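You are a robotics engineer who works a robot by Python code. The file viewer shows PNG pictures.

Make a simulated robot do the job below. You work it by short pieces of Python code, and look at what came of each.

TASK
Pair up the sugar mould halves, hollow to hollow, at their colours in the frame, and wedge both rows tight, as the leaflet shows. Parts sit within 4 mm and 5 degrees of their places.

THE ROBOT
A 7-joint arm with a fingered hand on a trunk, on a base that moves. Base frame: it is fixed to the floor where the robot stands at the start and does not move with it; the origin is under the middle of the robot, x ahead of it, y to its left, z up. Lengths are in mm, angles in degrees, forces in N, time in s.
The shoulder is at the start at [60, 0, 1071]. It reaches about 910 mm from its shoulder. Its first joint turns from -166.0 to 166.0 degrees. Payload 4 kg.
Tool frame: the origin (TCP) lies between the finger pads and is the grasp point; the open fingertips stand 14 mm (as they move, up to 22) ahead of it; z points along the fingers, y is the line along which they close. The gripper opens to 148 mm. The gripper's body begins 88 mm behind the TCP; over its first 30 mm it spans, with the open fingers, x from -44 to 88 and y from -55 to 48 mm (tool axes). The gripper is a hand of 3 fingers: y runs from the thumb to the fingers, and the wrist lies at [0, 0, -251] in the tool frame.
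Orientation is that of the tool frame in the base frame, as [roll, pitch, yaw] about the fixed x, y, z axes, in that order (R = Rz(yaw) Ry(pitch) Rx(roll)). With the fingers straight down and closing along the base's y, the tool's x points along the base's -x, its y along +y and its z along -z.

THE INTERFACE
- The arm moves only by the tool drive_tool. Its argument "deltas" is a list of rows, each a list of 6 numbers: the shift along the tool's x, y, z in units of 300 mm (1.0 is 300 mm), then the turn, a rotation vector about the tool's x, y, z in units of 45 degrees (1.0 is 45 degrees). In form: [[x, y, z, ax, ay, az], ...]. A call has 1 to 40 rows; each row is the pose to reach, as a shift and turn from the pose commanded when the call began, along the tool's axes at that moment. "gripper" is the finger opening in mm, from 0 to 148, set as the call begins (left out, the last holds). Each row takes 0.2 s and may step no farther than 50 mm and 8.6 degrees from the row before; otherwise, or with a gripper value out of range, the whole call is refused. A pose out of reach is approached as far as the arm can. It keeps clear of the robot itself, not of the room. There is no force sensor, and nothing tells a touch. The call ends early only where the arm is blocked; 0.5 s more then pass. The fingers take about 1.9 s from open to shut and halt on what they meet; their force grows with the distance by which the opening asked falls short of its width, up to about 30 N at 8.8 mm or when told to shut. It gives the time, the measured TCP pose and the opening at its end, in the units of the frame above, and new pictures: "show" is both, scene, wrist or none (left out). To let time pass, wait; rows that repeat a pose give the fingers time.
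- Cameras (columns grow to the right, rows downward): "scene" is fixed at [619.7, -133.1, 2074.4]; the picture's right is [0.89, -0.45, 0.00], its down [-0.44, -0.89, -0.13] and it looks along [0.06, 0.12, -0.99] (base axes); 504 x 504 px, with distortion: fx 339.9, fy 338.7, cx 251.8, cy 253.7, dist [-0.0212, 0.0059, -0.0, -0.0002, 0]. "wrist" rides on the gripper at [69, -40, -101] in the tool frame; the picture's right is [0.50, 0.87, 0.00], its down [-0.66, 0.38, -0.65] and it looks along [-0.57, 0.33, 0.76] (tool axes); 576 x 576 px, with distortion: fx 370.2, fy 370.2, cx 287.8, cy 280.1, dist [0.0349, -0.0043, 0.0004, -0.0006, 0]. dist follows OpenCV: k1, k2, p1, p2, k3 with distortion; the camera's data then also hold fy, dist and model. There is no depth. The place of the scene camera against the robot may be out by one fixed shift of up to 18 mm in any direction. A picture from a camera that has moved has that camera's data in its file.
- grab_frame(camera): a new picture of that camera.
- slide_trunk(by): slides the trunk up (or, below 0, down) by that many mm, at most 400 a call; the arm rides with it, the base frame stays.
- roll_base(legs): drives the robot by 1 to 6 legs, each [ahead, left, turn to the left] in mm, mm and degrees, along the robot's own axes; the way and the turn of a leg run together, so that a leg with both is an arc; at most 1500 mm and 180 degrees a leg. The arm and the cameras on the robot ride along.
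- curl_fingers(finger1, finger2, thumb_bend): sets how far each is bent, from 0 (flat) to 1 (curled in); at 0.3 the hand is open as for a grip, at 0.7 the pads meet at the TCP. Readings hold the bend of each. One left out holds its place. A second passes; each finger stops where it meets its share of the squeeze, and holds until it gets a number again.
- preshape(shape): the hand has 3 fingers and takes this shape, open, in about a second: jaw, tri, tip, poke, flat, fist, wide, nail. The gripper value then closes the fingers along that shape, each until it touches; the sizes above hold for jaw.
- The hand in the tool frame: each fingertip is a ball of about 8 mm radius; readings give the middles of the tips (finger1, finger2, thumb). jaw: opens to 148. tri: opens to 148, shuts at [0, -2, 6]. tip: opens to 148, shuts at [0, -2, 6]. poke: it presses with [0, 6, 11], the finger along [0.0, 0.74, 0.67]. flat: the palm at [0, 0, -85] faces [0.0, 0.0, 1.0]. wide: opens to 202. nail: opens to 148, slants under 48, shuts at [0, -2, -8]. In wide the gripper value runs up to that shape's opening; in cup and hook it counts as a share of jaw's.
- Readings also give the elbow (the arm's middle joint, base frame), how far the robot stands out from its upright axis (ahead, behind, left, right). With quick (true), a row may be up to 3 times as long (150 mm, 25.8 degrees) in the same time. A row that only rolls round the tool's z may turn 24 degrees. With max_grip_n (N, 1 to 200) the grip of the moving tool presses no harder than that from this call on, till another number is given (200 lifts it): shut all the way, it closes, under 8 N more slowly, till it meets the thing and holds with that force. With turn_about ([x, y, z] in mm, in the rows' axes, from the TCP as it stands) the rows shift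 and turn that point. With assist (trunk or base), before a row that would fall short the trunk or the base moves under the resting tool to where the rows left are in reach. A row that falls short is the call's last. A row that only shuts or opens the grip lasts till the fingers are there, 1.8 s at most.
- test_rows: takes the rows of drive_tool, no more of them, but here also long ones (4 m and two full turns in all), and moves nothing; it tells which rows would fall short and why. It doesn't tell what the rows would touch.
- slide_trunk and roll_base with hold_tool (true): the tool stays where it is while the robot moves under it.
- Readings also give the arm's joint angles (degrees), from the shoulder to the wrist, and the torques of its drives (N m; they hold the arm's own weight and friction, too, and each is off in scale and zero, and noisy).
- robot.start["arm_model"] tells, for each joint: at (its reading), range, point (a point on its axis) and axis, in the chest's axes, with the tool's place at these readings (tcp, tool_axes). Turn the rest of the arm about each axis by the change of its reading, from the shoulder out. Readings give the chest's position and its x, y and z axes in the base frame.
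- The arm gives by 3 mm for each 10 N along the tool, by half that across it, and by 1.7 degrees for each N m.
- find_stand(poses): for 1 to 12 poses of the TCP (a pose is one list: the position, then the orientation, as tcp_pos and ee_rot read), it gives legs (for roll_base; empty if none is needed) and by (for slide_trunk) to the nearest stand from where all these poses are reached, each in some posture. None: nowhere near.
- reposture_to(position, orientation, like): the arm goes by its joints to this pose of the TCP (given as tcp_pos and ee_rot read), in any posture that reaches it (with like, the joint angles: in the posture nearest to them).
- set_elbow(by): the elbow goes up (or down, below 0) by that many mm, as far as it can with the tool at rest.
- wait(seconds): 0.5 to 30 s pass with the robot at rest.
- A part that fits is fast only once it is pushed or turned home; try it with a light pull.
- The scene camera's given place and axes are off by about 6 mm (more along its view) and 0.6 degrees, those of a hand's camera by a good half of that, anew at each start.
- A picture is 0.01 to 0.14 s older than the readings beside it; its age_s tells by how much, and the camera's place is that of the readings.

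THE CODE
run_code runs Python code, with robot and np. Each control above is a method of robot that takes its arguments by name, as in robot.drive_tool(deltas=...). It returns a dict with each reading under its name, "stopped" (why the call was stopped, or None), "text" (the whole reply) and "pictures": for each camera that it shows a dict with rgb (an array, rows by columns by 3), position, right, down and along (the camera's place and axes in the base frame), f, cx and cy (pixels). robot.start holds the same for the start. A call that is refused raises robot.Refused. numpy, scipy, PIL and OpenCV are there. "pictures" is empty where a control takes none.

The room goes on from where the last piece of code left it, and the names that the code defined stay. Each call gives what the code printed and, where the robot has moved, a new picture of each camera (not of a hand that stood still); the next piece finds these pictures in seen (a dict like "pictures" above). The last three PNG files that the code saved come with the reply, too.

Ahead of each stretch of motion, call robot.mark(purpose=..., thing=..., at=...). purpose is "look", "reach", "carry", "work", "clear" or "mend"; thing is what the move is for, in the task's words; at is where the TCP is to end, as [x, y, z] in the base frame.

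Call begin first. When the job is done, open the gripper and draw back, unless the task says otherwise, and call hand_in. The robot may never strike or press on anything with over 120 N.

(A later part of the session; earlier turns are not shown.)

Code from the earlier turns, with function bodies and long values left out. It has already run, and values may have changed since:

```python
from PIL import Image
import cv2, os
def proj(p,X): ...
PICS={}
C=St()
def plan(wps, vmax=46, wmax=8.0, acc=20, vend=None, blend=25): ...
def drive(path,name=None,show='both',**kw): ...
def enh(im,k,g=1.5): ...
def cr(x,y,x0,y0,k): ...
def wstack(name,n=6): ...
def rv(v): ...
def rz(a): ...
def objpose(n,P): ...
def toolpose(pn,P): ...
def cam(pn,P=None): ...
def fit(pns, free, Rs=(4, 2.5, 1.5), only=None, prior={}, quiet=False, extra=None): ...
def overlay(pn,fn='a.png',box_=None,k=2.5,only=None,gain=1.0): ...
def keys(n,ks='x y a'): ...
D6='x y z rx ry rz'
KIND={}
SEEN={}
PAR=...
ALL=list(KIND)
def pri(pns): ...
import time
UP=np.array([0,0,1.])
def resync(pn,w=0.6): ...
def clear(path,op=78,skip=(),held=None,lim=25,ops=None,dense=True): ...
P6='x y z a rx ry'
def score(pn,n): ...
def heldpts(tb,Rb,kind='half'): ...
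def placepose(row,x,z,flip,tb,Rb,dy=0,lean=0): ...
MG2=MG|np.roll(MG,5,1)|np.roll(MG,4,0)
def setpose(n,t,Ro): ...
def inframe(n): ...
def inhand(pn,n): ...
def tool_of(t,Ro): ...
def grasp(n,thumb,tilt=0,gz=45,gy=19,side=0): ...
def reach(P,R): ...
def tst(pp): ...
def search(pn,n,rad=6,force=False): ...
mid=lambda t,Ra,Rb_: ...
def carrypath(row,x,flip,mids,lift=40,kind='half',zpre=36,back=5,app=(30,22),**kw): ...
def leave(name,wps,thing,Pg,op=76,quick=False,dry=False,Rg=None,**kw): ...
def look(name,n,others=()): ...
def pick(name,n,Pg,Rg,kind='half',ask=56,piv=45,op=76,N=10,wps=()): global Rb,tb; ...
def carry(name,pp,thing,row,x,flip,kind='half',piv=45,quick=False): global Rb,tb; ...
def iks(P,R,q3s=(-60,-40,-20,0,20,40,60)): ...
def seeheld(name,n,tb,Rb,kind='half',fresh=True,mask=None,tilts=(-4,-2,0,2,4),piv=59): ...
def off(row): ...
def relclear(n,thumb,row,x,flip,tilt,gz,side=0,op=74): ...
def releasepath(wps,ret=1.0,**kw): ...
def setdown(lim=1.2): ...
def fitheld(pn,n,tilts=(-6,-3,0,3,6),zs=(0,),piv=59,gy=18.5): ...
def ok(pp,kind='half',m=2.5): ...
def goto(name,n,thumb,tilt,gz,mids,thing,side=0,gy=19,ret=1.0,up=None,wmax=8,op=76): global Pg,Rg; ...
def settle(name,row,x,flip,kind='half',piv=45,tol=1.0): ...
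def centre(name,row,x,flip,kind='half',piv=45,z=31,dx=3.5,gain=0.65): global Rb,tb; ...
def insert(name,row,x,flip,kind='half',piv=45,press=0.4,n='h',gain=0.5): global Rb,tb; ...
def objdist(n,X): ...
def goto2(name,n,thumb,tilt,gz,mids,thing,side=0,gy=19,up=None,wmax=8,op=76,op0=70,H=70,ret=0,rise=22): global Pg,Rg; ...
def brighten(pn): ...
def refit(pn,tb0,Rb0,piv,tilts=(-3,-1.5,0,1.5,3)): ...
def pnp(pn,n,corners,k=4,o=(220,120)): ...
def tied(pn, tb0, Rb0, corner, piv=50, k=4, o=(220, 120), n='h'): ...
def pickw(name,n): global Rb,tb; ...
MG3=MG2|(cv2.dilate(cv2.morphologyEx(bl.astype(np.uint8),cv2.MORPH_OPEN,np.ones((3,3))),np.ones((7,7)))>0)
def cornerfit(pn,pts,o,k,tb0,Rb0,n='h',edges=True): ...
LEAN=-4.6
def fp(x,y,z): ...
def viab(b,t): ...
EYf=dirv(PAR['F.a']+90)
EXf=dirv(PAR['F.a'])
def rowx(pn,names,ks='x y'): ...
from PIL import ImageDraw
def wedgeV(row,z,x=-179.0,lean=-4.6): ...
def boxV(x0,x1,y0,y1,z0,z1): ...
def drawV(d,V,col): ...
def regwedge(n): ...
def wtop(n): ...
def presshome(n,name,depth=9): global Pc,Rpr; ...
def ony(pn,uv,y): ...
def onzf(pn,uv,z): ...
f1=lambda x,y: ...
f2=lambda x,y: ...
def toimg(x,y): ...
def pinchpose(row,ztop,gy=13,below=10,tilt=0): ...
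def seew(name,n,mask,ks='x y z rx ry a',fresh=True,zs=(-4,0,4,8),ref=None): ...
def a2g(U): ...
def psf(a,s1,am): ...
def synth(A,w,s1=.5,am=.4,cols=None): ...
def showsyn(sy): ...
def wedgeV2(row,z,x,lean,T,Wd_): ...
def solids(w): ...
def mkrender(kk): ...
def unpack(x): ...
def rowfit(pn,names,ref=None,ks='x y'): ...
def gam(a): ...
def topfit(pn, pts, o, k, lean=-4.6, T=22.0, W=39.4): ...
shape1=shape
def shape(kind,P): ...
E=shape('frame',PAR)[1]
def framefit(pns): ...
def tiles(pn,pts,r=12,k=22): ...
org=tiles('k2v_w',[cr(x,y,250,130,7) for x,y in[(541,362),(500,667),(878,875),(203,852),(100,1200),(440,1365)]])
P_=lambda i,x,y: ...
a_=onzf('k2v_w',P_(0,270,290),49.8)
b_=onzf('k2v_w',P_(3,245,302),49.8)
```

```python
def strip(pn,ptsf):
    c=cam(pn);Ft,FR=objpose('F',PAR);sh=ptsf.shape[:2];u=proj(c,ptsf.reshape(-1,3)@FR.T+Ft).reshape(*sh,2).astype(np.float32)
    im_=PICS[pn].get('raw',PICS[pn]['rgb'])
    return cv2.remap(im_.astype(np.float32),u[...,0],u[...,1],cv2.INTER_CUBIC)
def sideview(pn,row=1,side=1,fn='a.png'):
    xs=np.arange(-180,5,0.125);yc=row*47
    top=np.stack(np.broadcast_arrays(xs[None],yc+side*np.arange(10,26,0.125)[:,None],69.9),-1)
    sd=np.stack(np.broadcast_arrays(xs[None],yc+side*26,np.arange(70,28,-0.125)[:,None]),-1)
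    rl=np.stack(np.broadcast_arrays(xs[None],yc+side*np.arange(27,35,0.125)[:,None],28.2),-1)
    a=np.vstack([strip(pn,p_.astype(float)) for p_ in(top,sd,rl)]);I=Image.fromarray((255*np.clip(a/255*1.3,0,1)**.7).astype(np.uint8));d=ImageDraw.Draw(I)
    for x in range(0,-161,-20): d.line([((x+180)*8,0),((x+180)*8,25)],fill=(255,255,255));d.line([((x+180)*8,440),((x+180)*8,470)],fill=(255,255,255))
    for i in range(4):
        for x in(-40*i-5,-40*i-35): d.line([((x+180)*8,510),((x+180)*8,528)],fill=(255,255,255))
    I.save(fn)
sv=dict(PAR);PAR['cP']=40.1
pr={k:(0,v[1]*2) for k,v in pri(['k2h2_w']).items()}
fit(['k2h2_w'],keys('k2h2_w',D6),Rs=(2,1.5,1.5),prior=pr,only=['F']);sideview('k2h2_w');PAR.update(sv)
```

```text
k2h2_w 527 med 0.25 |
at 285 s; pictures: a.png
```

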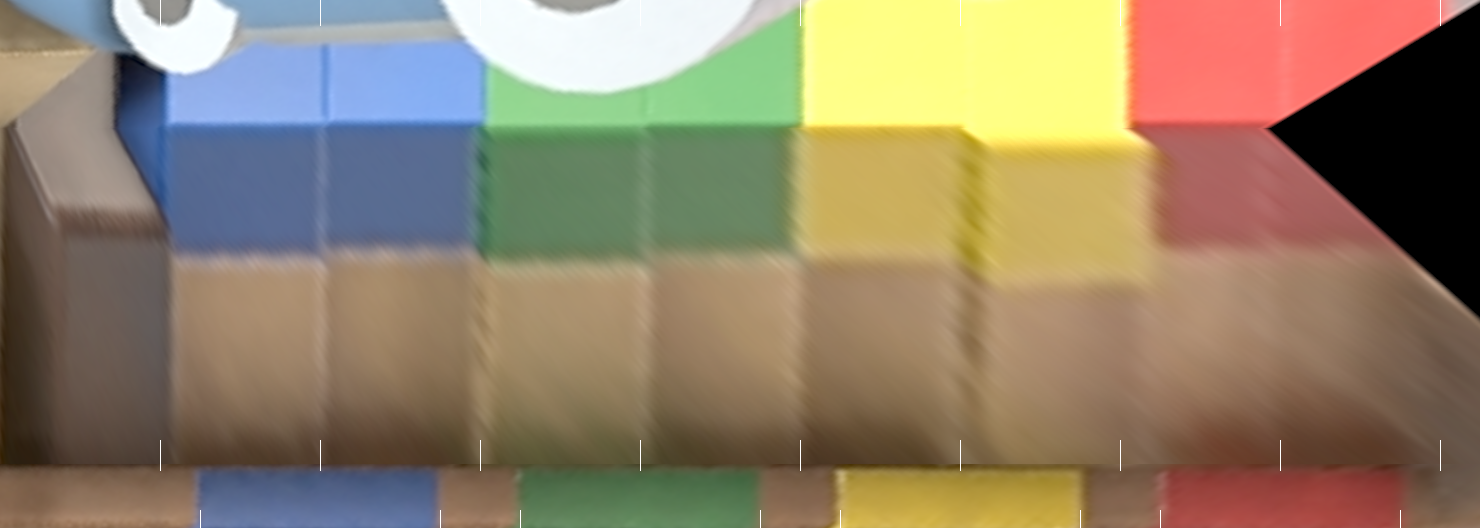

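```python
sv=dict(PAR)
# thin end's thickness, from the picture where it hung free
T,R=toolpose('k2p_w',PAR);SEEN['k2p_w']=[n for n in SEEN['k2p_w'] if n!='h']+['h']
setpose('h',fp(-187.82,49.09,63.42),rz(PAR['F.a']+.15)@rv([1.17,1.14,0])@rz(180))
fit(['k2p_w'],keys('h',P6)+['wB'],Rs=(2,1.5,1.5),only=['h']);wB=PAR['wB'];print('wB',wB,inframe('h'),score('k2p_w','h'))
PAR.update(sv);PAR['wB']=float(np.clip(wB,9.1,9.9))
resync('k2v_w',1.0)
Pq,Rq=pinchpose(1,86,gy=14.5,below=10);Pq=Pq+1.0*EYf-0.8*EXf;print(Pq-C.P)
robot.mark(purpose='mend',thing='wedge',at=Pq.round().tolist())
r=drive([(Pq,Rq)]);assert not r['stopped']
r=drive([(Pq+d*EXf,Rq) for d in(0.8,2,3)],gripper=41,max_grip_n=12);print(r['fingertips'],r['joint torques'])
time.sleep(0.4);seew('k2w','WA',MG3,zs=(0,));overlay('k2w_w',k=4,box_=(200,100,460,380))
tb,Rb=inhand('k2w_w','WA');print(tb,tb+Rb@[0,0,70])
```

```text
k2p_w 213 med 0.22 | 
wB 9.242315331531618 {'pos': [-187.75, 49.02, 63.35], 'yaw': 0.15, 'lean_x': 1.11, 'lean_y': -1.14} 0.7110171358178292
cmd error [-0.1  0.1  0.4] [0.16, 0.14, -0.21]
[-0.6 -0.  -3.1]
t 285.0 tcp [744.2, 175.5, 927.8] err [0.7 0.3 1.3] [0.49, 0.28, -0.32] open 59.1 q [-28.2, 37.9, -8.0, 99.0, 7.8, 43.7, 26.6] chest [223.1, 41.1, 1144.2]
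t 287.1 tcp [745.8, 174.4, 929.1] err [-0.6 -0.   2.6] [0.19, -0.05, -0.22] open 41.2 q [-28.4, 38.0, -8.2, 98.8, 7.5, 43.6, 26.8] chest [222.9, 41.2, 1144.2]
[[26.0, 14.3, 6.2], [-27.5, 14.3, 6.1], [-0.5, -29.3, 5.8]] [0.36, -17.2, -0.84, -5.88, -0.08, -0.17, -0.01]
WA 0.61 {'pos': [-179.45, 48.0, 5.9], 'yaw': -0.64, 'lean_x': -4.73, 'lean_y': -0.31} top 85.63 seen tcp [745.  174.6 927.2] cmd [746.4 174.4 926.5]
[ 0.3 18.4 76.8] [-0.1 13.   7. ]
at 287 s; pictures: scene, wrist, a.png
```

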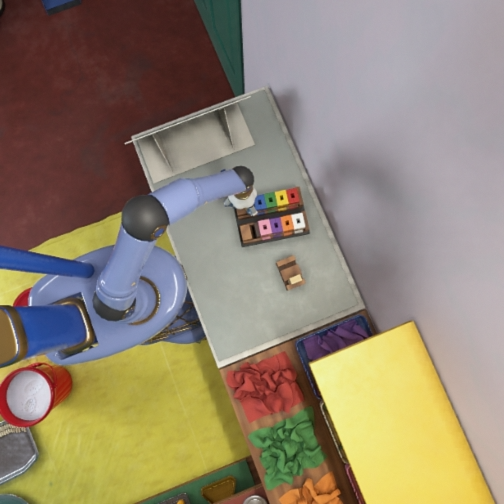

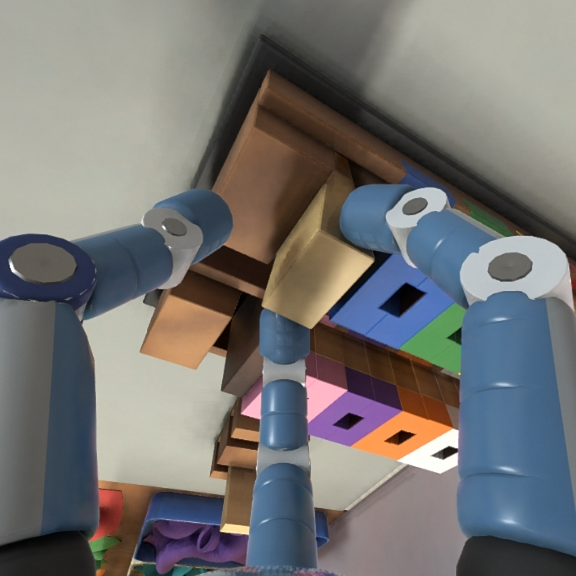

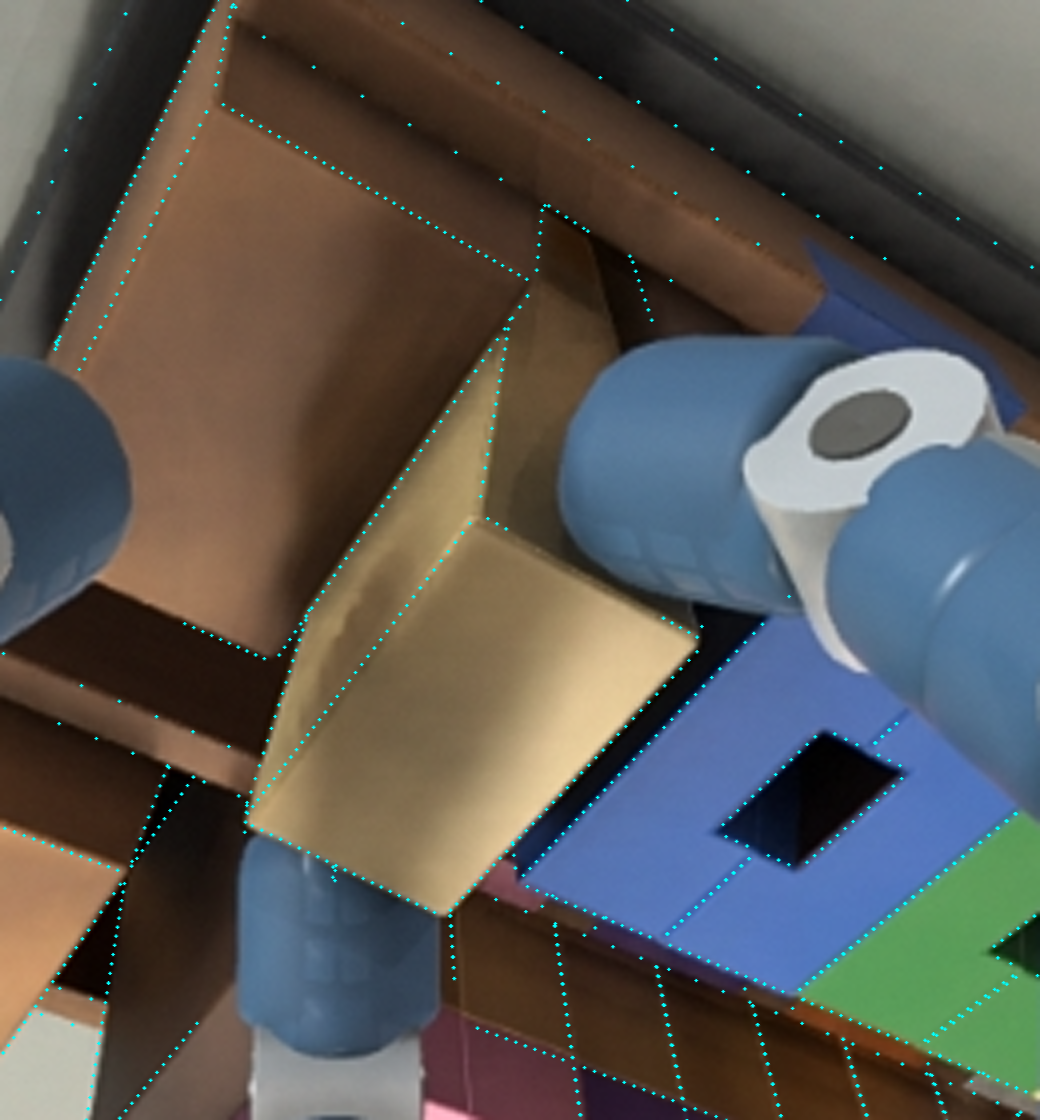

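```python
ALL.remove('WA');resync('k2w_w',0.7);KIND['h']='wedge'
Pp,Rp=placepose(-1,-181.0,65,True,tb,Rb,lean=LEAN)
w=[(C.P+68*UP-1.5*EXf,C.R),(Pp+10*UP-1*EXf,Rp),(Pp,Rp)]
pp=plan(w,vmax=36,vend=9,acc=10,blend=14)
print(len(pp),clear(pp,44,held=heldpts(tb,Rb,'wedge'),lim=12))
Ft,FR=objpose('F',PAR);print([(FR.T@(p_+R_@tb-Ft)).round(1).tolist() for p_,R_ in pp])
robot.mark(purpose='carry',thing='wedge',at=placepose(-1,-180,10,True,tb,Rb,lean=LEAN)[0].round().tolist())
r=drive(pp);print(r['fingertips'],r['joint torques']);assert not r['stopped']
time.sleep(0.4)
tb,Rb=seeheld('k2x','h',tb,Rb,kind='wedge',mask=MG3|MG2,piv=70,tilts=(-3,-1.5,0,1.5,3));resync('k2x_w',1.0)
overlay('k2x_w',k=4,box_=(200,100,460,380))
```

```text
cmd error [-1.4  0.2  0.6] [-0.11, -0.27, -0.19]
8 {'F': (1.0, 'held', 0), 'SB': (6.0, 'held', 7), 'SA': (-0.7, 'held', 0)}
[[-179.3, 48.1, 14.5], [-179.7, 48.1, 32.1], [-180.3, 48.1, 58.6], [-181.0, 26.1, 74.0], [-181.4, -5.7, 74.4], [-181.8, -29.6, 74.8], [-181.7, -45.1, 72.0], [-181.0, -47.0, 65.0]]
t 289.2 tcp [716.6, 85.4, 987.7] err [-1.6  1.6  1.4] [0.4, 0.36, -0.15] open 40.8 q [-20.4, 25.8, -10.3, 107.6, 6.1, 47.5, 16.7] chest [223.0, 41.0, 1144.2]
[[26.2, 15.0, 5.6], [-26.0, 14.3, 6.4], [-0.5, -29.3, 5.8]] [-0.47, -14.11, -0.33, -5.45, -0.04, 0.06, 0.02]
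k2x_w 1060 med 0.36 | 
score 0.62 (0.62) moved 0.4 mm 1.4 deg in tool: bottom [-0.6 16.8 76.9] grip [-0.3 12.7  7. ]
{'x': -0.85, 'y': -0.42, 'z': -0.38, 'rx': -0.07, 'ry': -0.18, 'rz': 0.04} {'pos': [-185.7, -47.03, 65.87], 'yaw': -0.79, 'lean_x': -3.25, 'lean_y': 0.31}
cmd error [-2.5  1.2  1. ] [0.33, 0.18, -0.11]
at 289 s; pictures: scene, wrist, a.png
```

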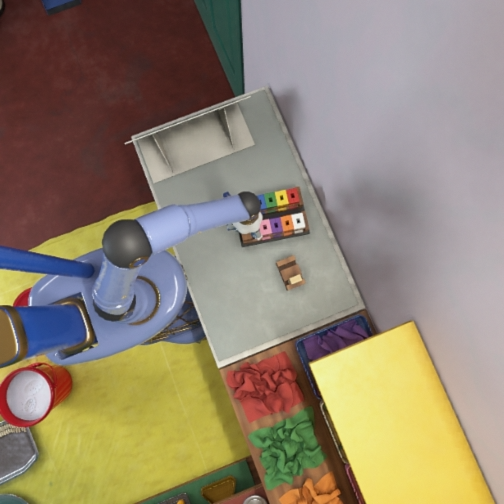

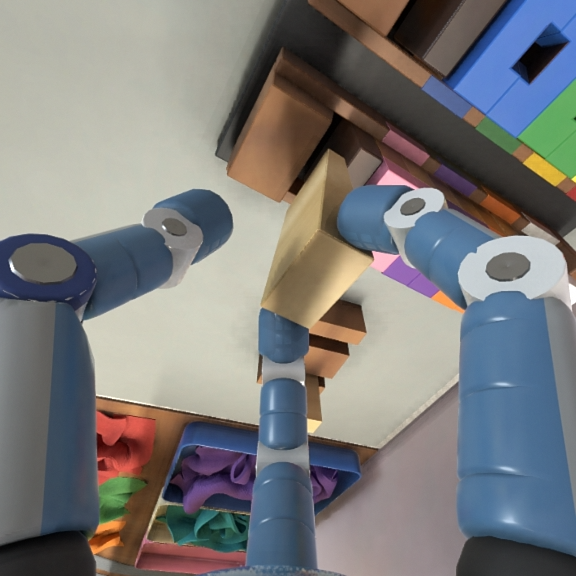

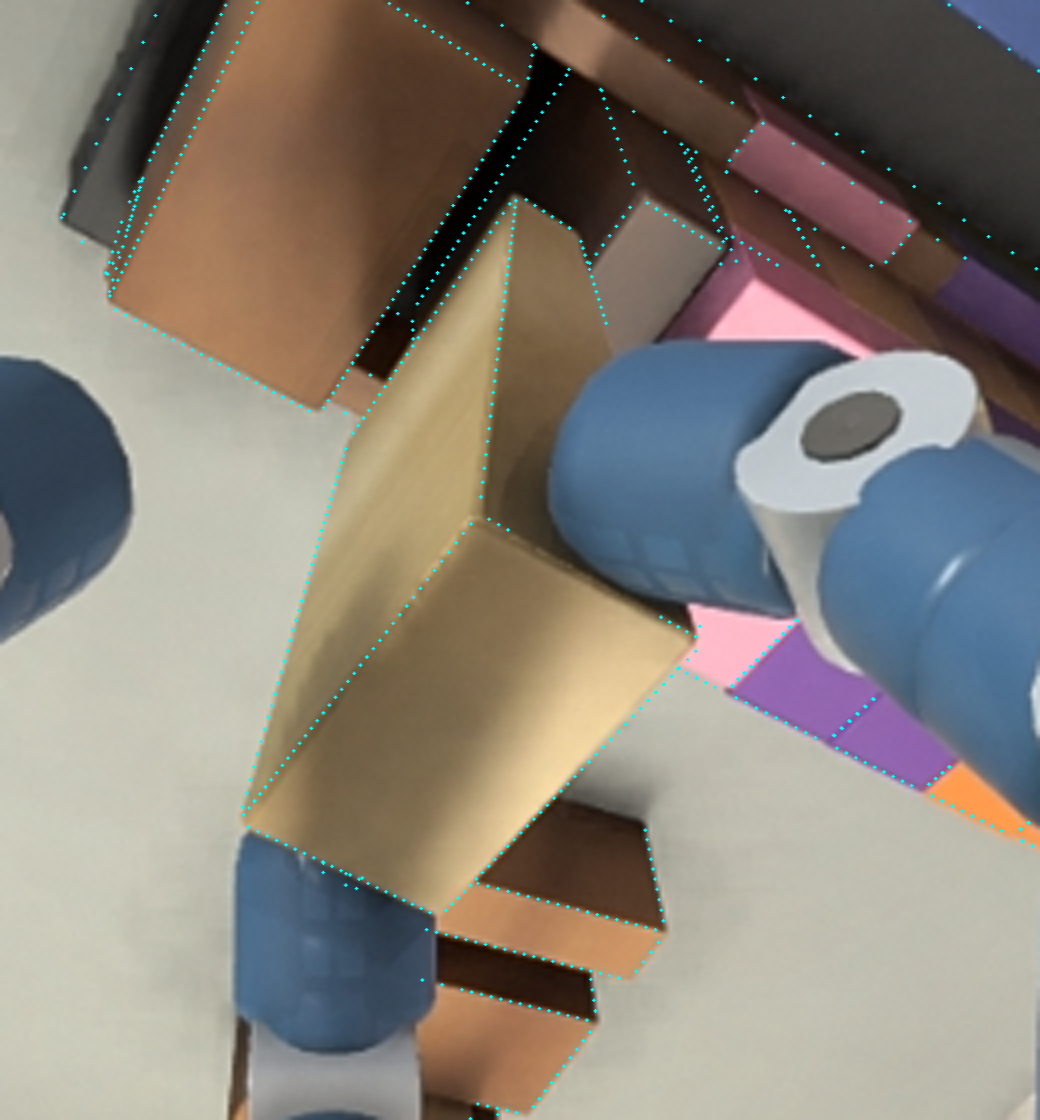

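```python
MW=MG3|MG2
def stepw(name,row,pts,dy=0):
    global tb,Rb
    pp=[placepose(row,x,z,True,tb,Rb,dy=dy,lean=LEAN) for x,z in pts]
    r=drive(pp);print(r['fingertips'],r['joint torques']);time.sleep(0.4)
    tb,Rb=seeheld(name,'h',tb,Rb,kind='wedge',mask=MW,piv=70,tilts=(-1,0,1))
    print('top',(FR.T@(wtop('h')-Ft)).round(2));resync(name+'_w',1.0)
    overlay(name+'_w',k=4,box_=(200,100,460,380))
stepw('k2y',-1,[(-183.5,64.5),(-181.8,62),(-181.3,57),(-181.2,53)])
```

```text
t 290.5 tcp [722.2, 82.7, 974.0] err [ 4. -1. -0.] [0.02, 0.14, -0.05] open 41.1 q [-19.9, 27.2, -10.0, 108.3, 6.2, 44.0, 15.7] chest [223.0, 41.0, 1144.1]
[[26.2, 15.0, 5.6], [-26.0, 14.3, 6.4], [-0.5, -29.3, 5.8]] [-0.49, -13.99, 0.0, -5.25, 0.08, 0.0, 0.03]
k2y_w 1117 med 0.35 | 
score 0.63 (0.63) moved 0.7 mm 1.8 deg in tool: bottom [-0.6 14.4 76.3] grip [-0.3 12.5  6.3]
{'x': -0.74, 'y': 0.53, 'z': -0.94, 'rx': -0.14, 'ry': -0.14, 'rz': 0.06} {'pos': [-180.26, -46.82, 52.6], 'yaw': 0.16, 'lean_x': -2.86, 'lean_y': 0.15}
top [-184.2  -46.6  132.5]
cmd error [ 3.3 -0.5 -1. ] [-0.12, 0.0, 0.01]
at 291 s; pictures: scene, wrist, a.png
```

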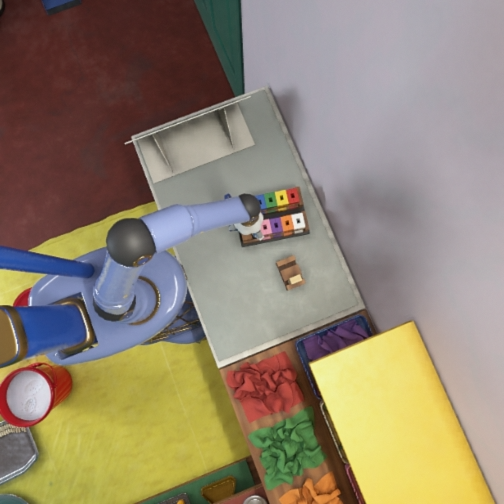

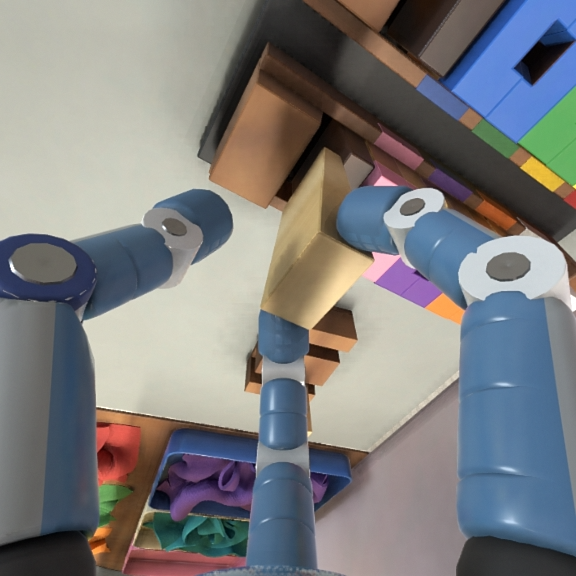

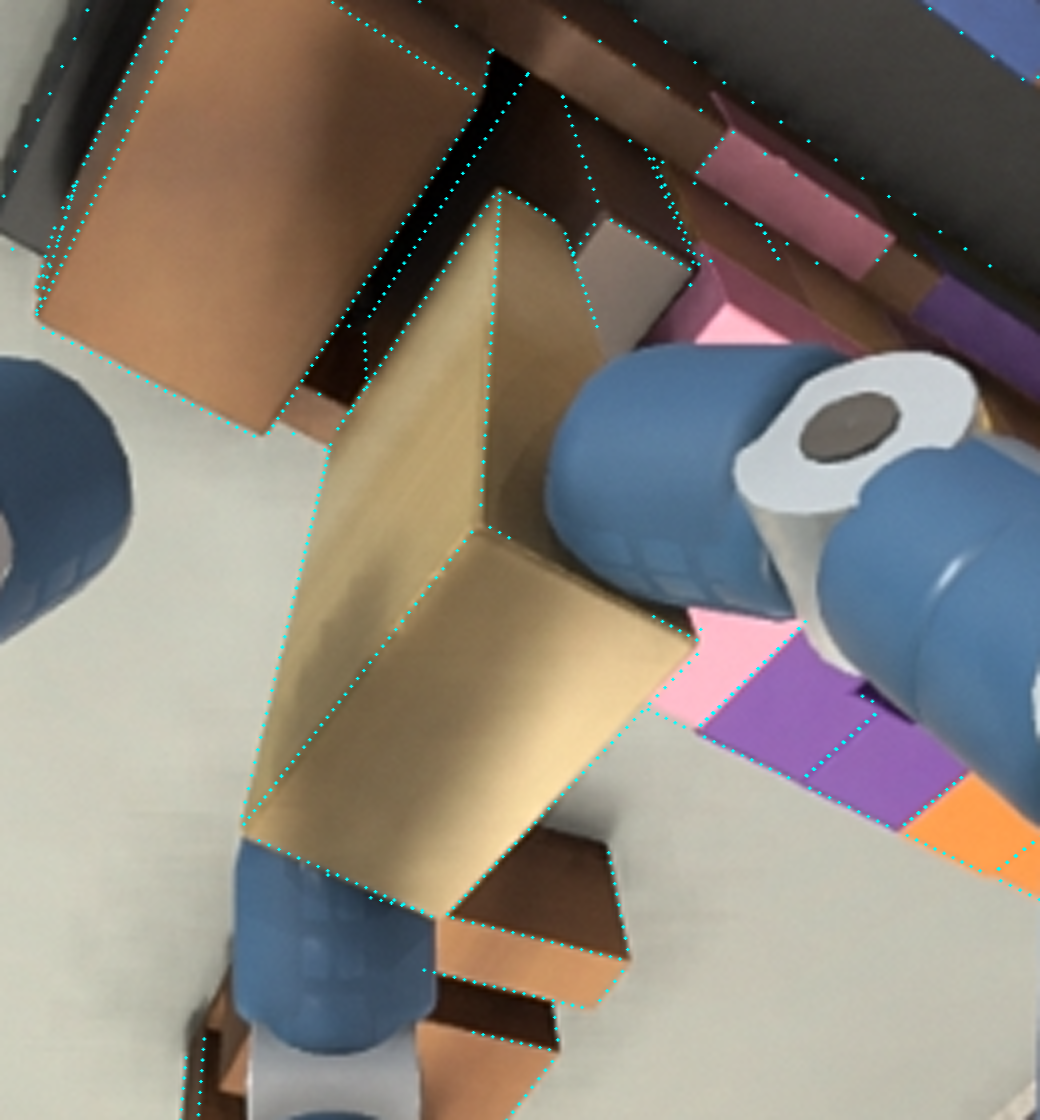

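```python
def stepd(name,moves):
    global tb,Rb
    P0,R0=C.P.copy(),C.R.copy()
    r=drive([(P0+dx*EXf+dy*EYf+dz*UP,R0) for dx,dy,dz in moves]);print(r['fingertips'],r['joint torques']);time.sleep(0.4)
    tb,Rb=seeheld(name,'h',tb,Rb,kind='wedge',mask=MW,piv=70,tilts=(-1,0,1))
    print('top',(FR.T@(wtop('h')-Ft)).round(2));resync(name+'_w',1.0)
    overlay(name+'_w',k=4,box_=(200,100,460,380))
stepd('k2z',[(-0.8,-0.1,-1.5),(-1.4,-0.2,-5),(-1.5,-0.2,-11),(-1.5,-0.2,-18),(-1.5,-0.2,-23)])
```

```text
t 292.1 tcp [721.1, 81.1, 950.2] err [ 1.1 -2.3  0.1] [0.07, 0.26, -0.06] open 41.1 q [-19.3, 29.5, -9.4, 109.7, 6.8, 40.2, 15.0] chest [223.0, 41.0, 1144.2]
[[26.1, 14.8, 6.7], [-25.1, 14.3, 6.5], [-0.5, -29.3, 5.8]] [-0.38, -14.59, -0.31, -5.44, -0.01, -0.04, 0.01]
k2z_w 1291 med 0.37 | 
score 0.62 (0.62) moved 0.8 mm 0.4 deg in tool: bottom [-0.6 15.6 76.4] grip [-0.3 13.3  6.4]
{'x': -1.46, 'y': 0.53, 'z': -1.23, 'rx': -0.14, 'ry': -0.21, 'rz': 0.07} {'pos': [-180.47, -48.92, 28.38], 'yaw': -0.12, 'lean_x': -3.11, 'lean_y': 0.24}
top [-184.8  -48.6  108.3]
cmd error [-0.3 -1.8 -1.1] [-0.07, 0.05, 0.01]
at 292 s; pictures: scene, wrist, a.png
```

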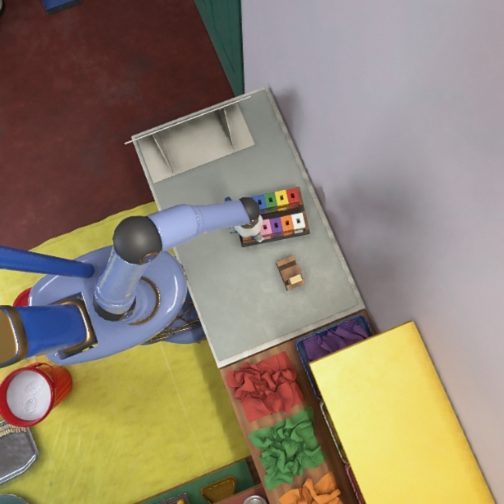

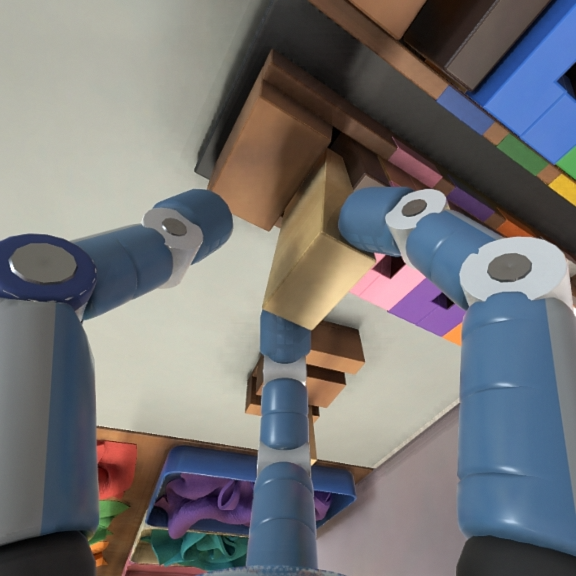

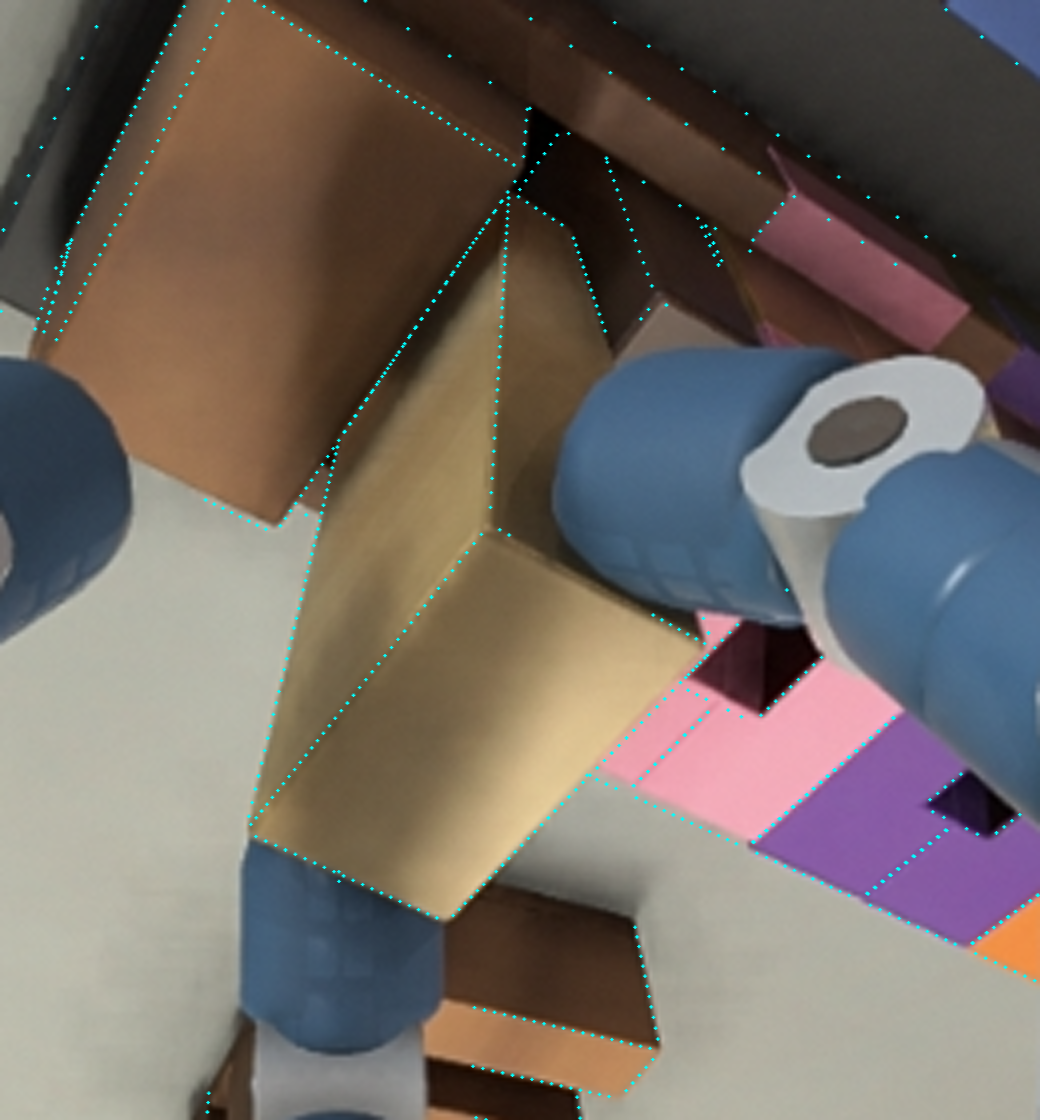

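```python
stepd('k2aa',[(-0.6,0.6,-1.5),(-1.2,1.2,-3.5),(-1.4,1.3,-6)])
```

```text
t 293.2 tcp [720.6, 84.6, 943.4] err [2.  1.3 0.4] [0.21, 0.09, -0.07] open 41.3 q [-19.6, 30.2, -9.3, 109.9, 6.9, 39.4, 15.3] chest [223.0, 41.0, 1144.2]
[[26.1, 14.8, 6.7], [-25.1, 14.3, 6.5], [-0.5, -29.3, 5.8]] [-0.29, -14.55, -0.06, -5.33, 0.09, 0.13, 0.03]
k2aa_w 905 med 0.27 | 
score 0.63 (0.63) moved 0.2 mm 1.4 deg in tool: bottom [-0.8 17.  76.2] grip [-0.2 13.1  6.3]
{'x': -0.85, 'y': -0.16, 'z': -0.36, 'rx': -0.24, 'ry': -0.1, 'rz': 0.01} {'pos': [-179.62, -46.43, 22.73], 'yaw': -0.28, 'lean_x': -4.46, 'lean_y': 0.51}
top [-185.8  -45.7  102.5]
cmd error [1.1 1.2 0.1] [-0.03, -0.01, -0.06]
at 293 s; pictures: scene, wrist, a.png
```

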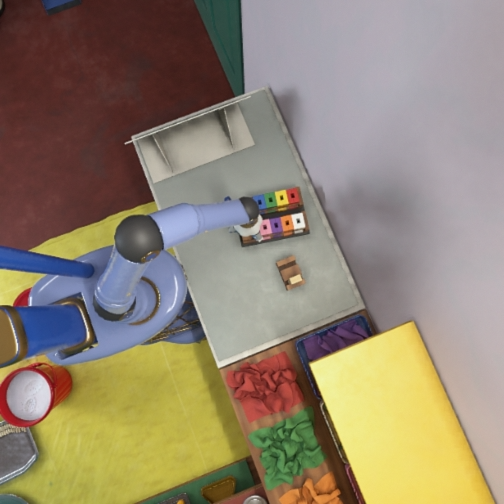

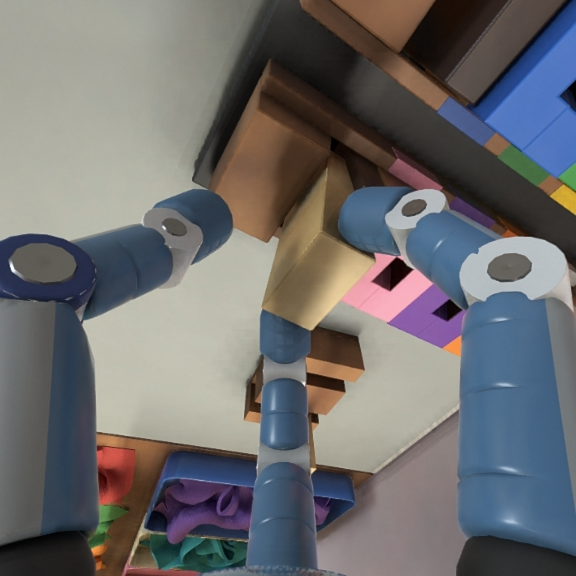

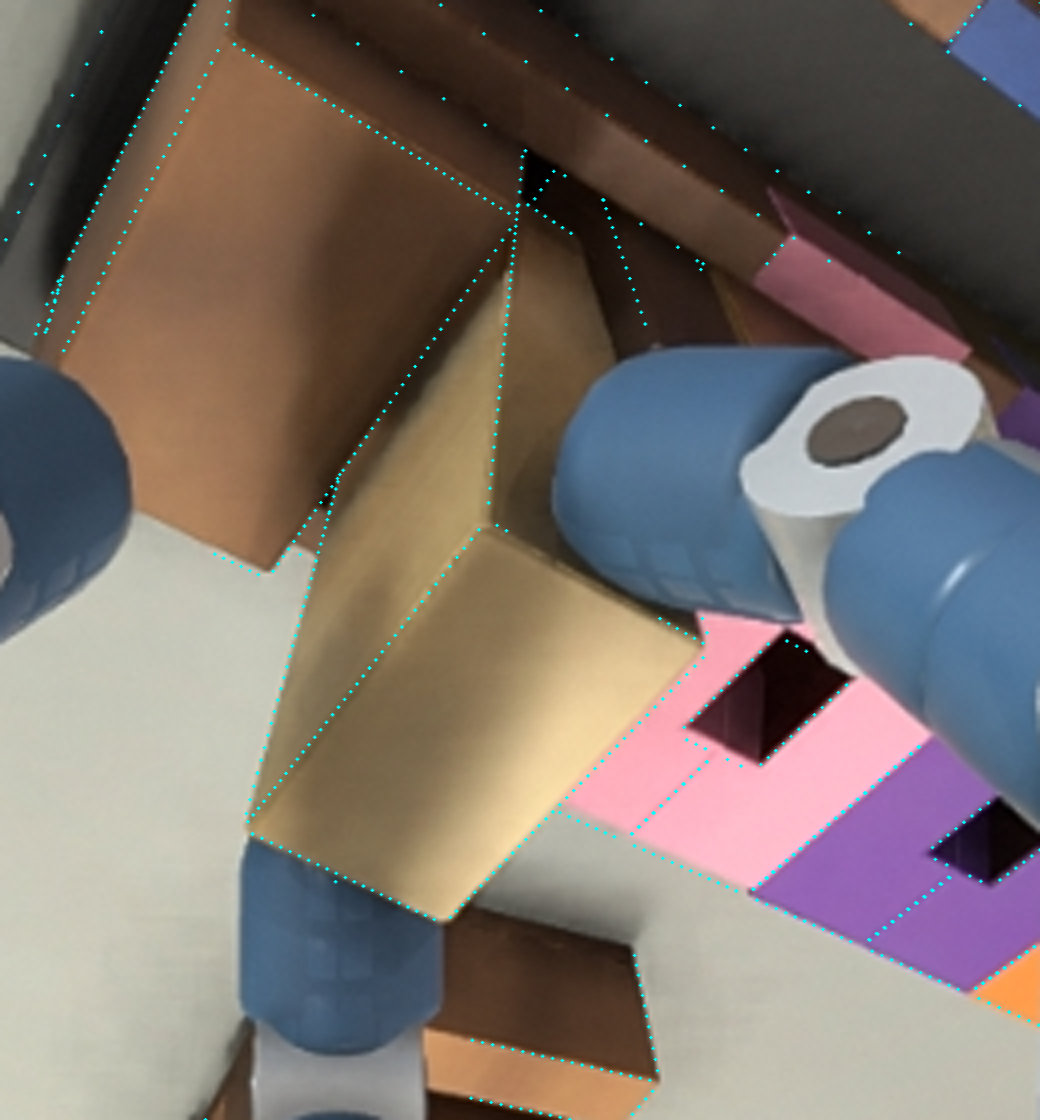

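```python
stepd('k2ab',[(-0.2,-0.2,-2),(-0.4,-0.4,-4.5),(-0.5,-0.5,-7),(-0.5,-0.5,-9),(-0.5,-0.5,-10.5)])
```

```text
t 294.7 tcp [718.0, 83.3, 934.0] err [-1.1 -0.8  1.5] [0.24, 0.1, -0.01] open 41.3 q [-19.5, 31.2, -9.0, 110.5, 7.2, 37.8, 15.1] chest [223.1, 41.0, 1144.2]
[[24.9, 15.3, 6.4], [-25.2, 14.1, 6.2], [-0.5, -29.3, 5.8]] [-0.27, -14.32, -0.17, -5.01, 0.01, 0.23, 0.01]
k2ab_w 812 med 0.26 | 
score 0.62 (0.62) moved 0.2 mm 1.7 deg in tool: bottom [-0.7 19.1 75.9] grip [-0.4 13.1  6.2]
{'x': 0.26, 'y': 1.04, 'z': -0.92, 'rx': -0.26, 'ry': -0.04, 'rz': -0.01} {'pos': [-179.09, -46.85, 13.03], 'yaw': -0.5, 'lean_x': -6.1, 'lean_y': 0.27}
top [-187.6  -46.5   92.6]
cmd error [-0.9  0.2  0.5] [-0.02, 0.06, -0.01]
at 295 s; pictures: scene, wrist, a.png
```

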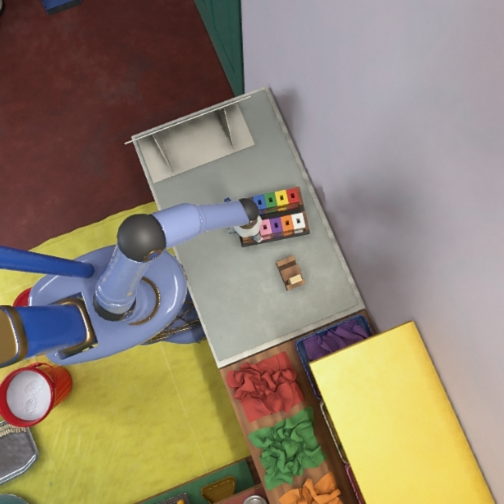

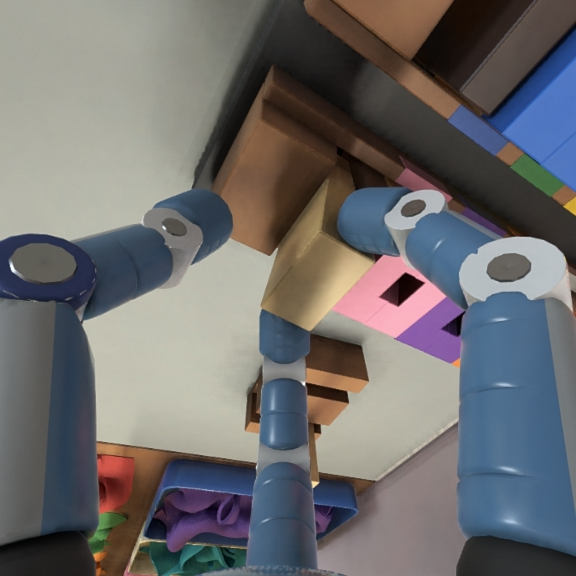

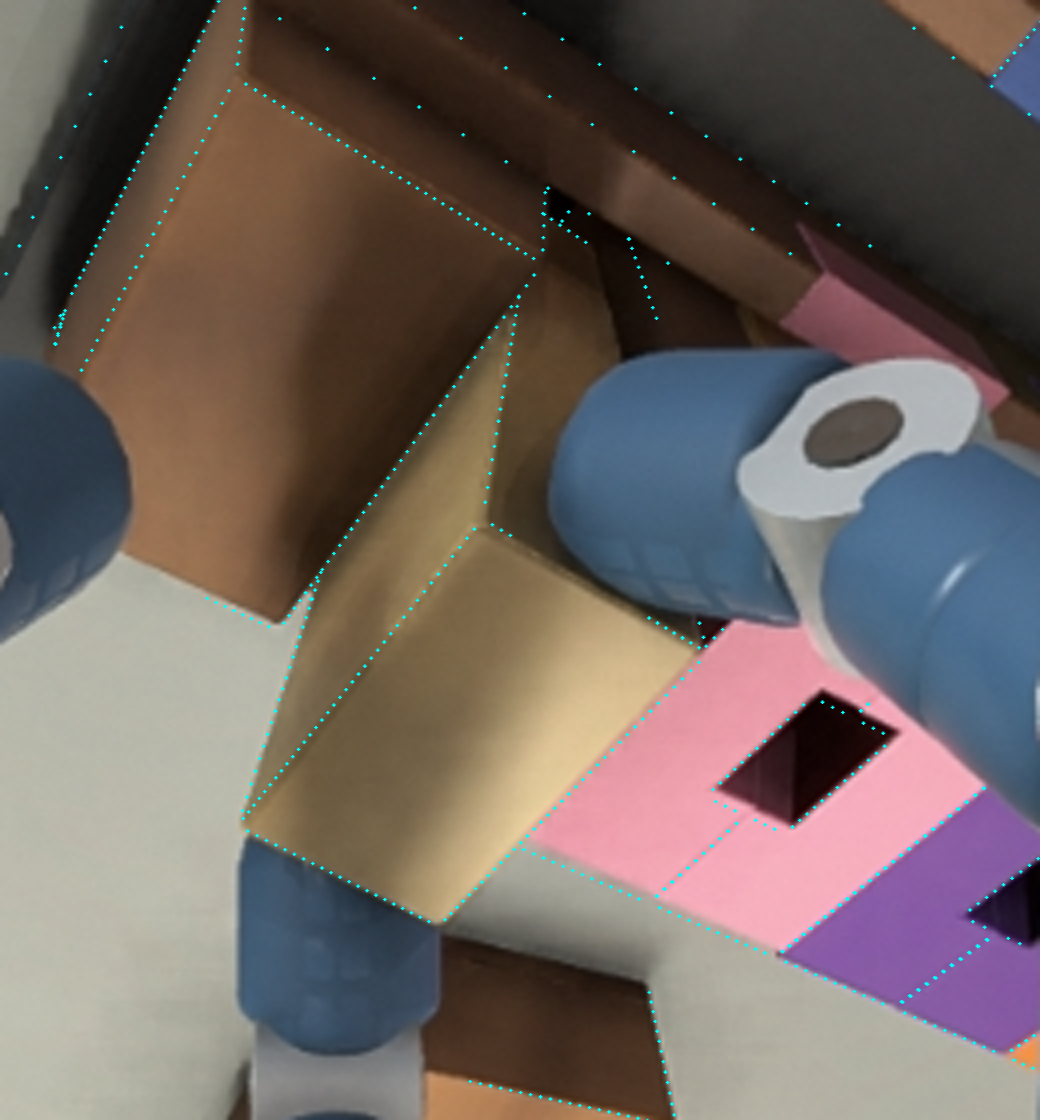

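```python
robot.mark(purpose='work',thing='wedge',at=(C.P-3*UP).round().tolist())
stepd('k2ac',[(0.1,0,-1.0),(0.3,0,-2.0),(0.4,0,-3.0)])
wstack('k2ac_w',6);enh(gam(PICS['k2ac_w']['rgb'][130:345,250:400]),7,1.1).save('b.png')
```

```text
t 295.8 tcp [718.9, 84.2, 932.1] err [ 0.3 -0.   2. ] [0.26, 0.04, 0.01] open 40.8 q [-19.3, 31.6, -9.0, 110.2, 7.2, 37.6, 15.0] chest [223.1, 41.0, 1144.2]
[[25.3, 14.5, 6.8], [-25.2, 14.1, 6.2], [-0.5, -29.3, 5.8]] [0.02, -14.72, -0.22, -4.82, 0.04, 0.12, -0.04]
k2ac_w 822 med 0.26 | 
score 0.65 (0.65) moved 0.6 mm 1.4 deg in tool: bottom [ 0.  17.1 75.7] grip [-0.1 12.7  5.9]
{'x': 0.8, 'y': -0.02, 'z': -1.29, 'rx': -0.26, 'ry': -0.03, 'rz': -0.01} {'pos': [-179.69, -45.92, 10.9], 'yaw': -0.11, 'lean_x': -4.76, 'lean_y': -0.03}
top [-186.3  -46.    90.6]
cmd error [ 1.1 -0.1  0.7] [0.0, 0.01, -0.0]
at 296 s; pictures: scene, wrist, a.png, b.png
```

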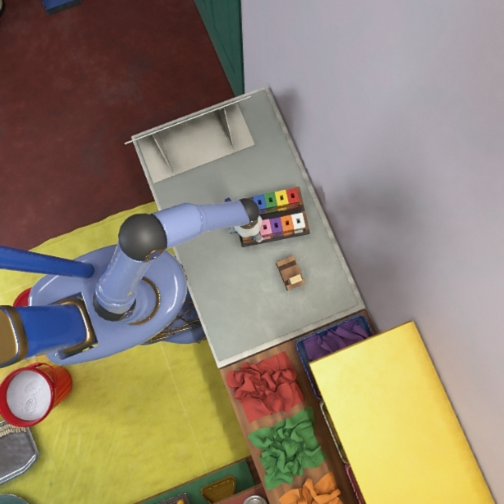

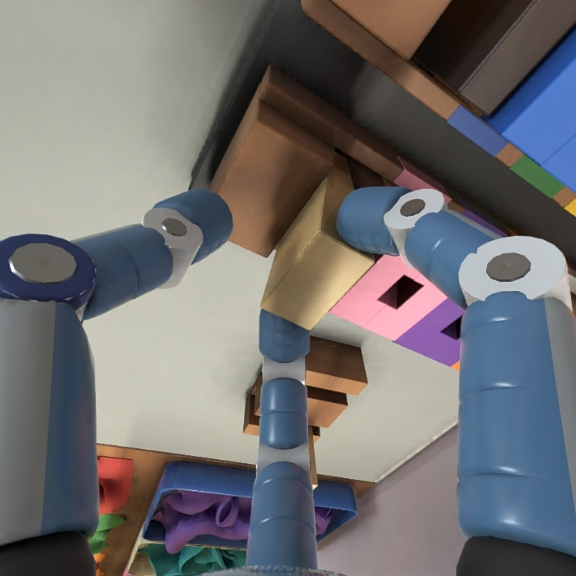

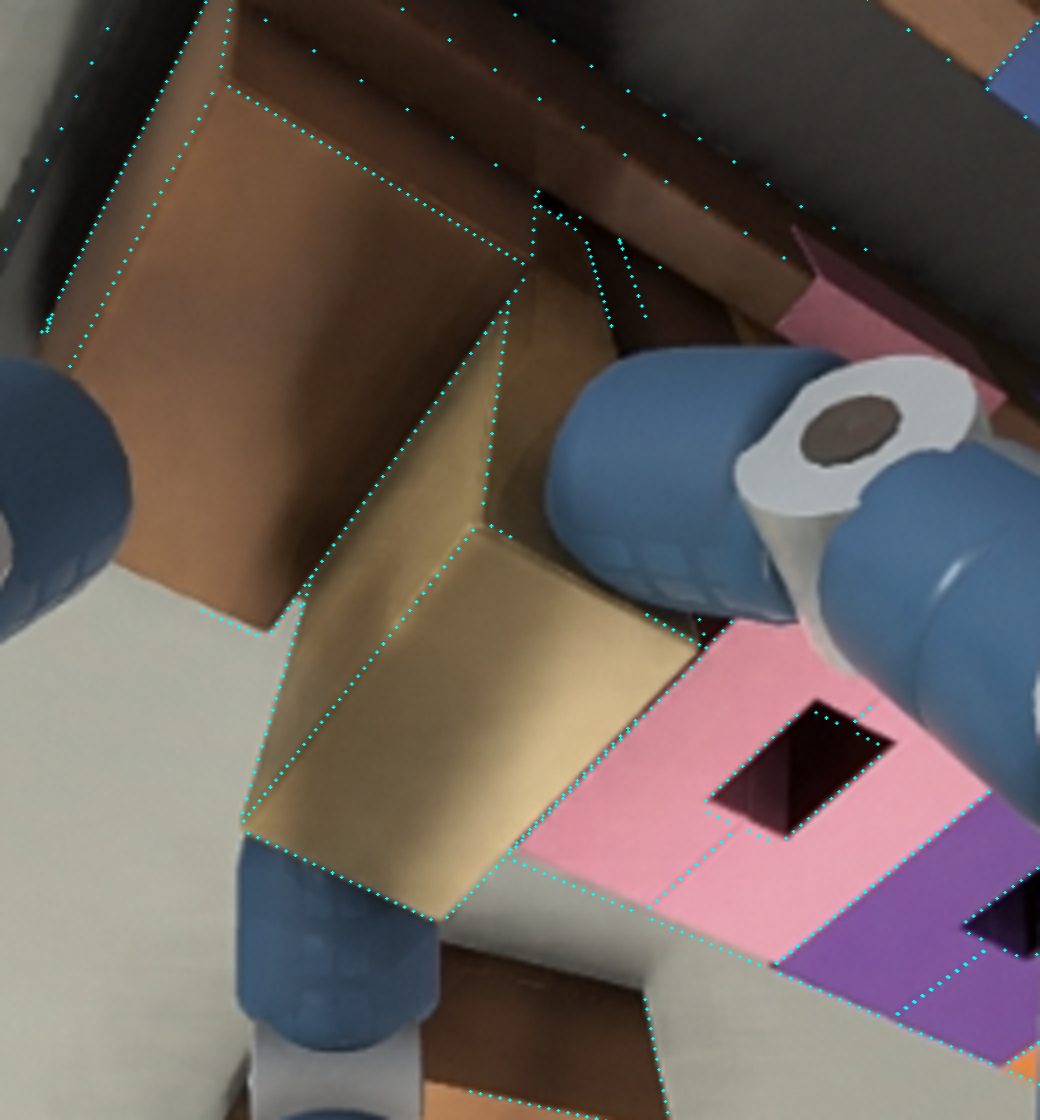

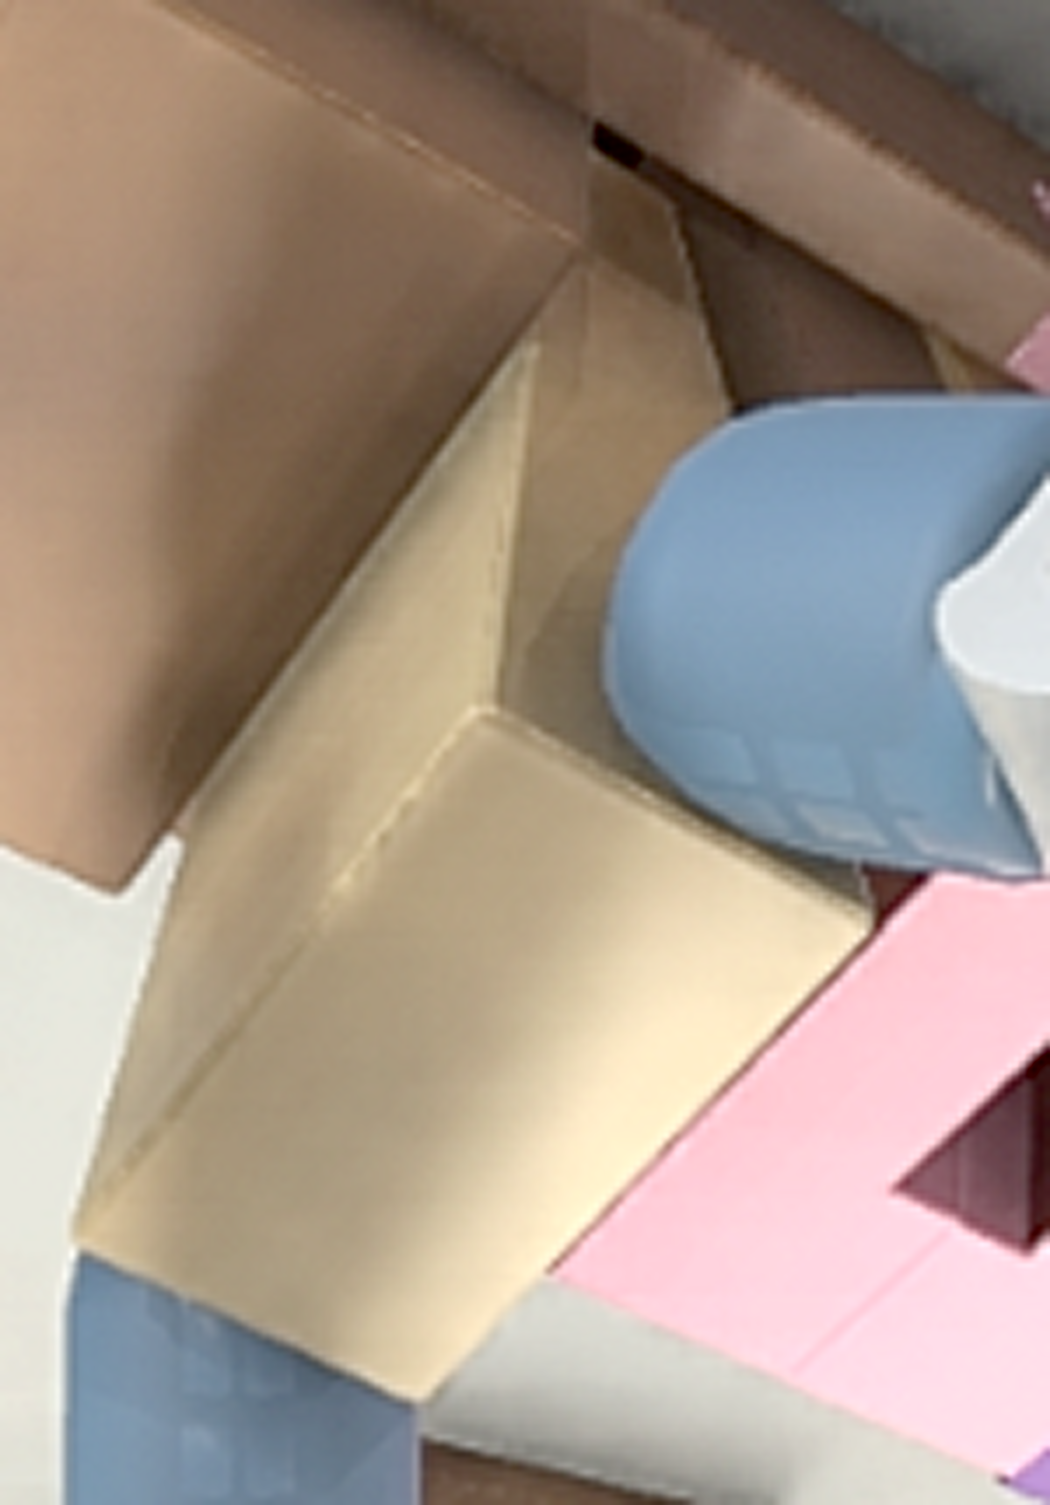

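```python
stepd('k2ad',[(0,-0.3,-0.8),(0,-0.5,-1.6)])
```

```text
t 296.7 tcp [720.1, 83.1, 930.0] err [ 0.5 -0.6  0.8] [0.26, 0.03, 0.01] open 40.9 q [-19.2, 31.8, -8.9, 110.4, 7.3, 37.2, 14.9] chest [223.1, 41.0, 1144.2]
[[25.3, 14.5, 6.8], [-25.2, 14.1, 6.2], [-0.5, -29.3, 5.8]] [0.03, -14.73, -0.23, -4.16, -0.02, 0.35, -0.05]
k2ad_w 813 med 0.27 | 
score 0.64 (0.64) moved 0.4 mm 1.0 deg in tool: bottom [-0.  18.3 75.9] grip [-0.2 12.9  6.2]
{'x': -0.91, 'y': 0.52, 'z': -1.11, 'rx': -0.22, 'ry': -0.05, 'rz': -0.03} {'pos': [-178.73, -46.58, 8.8], 'yaw': -0.67, 'lean_x': -5.63, 'lean_y': -0.15}
top [-186.6  -46.8   88.4]
cmd error [-0.4 -0.1 -0.3] [0.04, -0.02, -0.02]
at 297 s; pictures: scene, wrist, a.png
```

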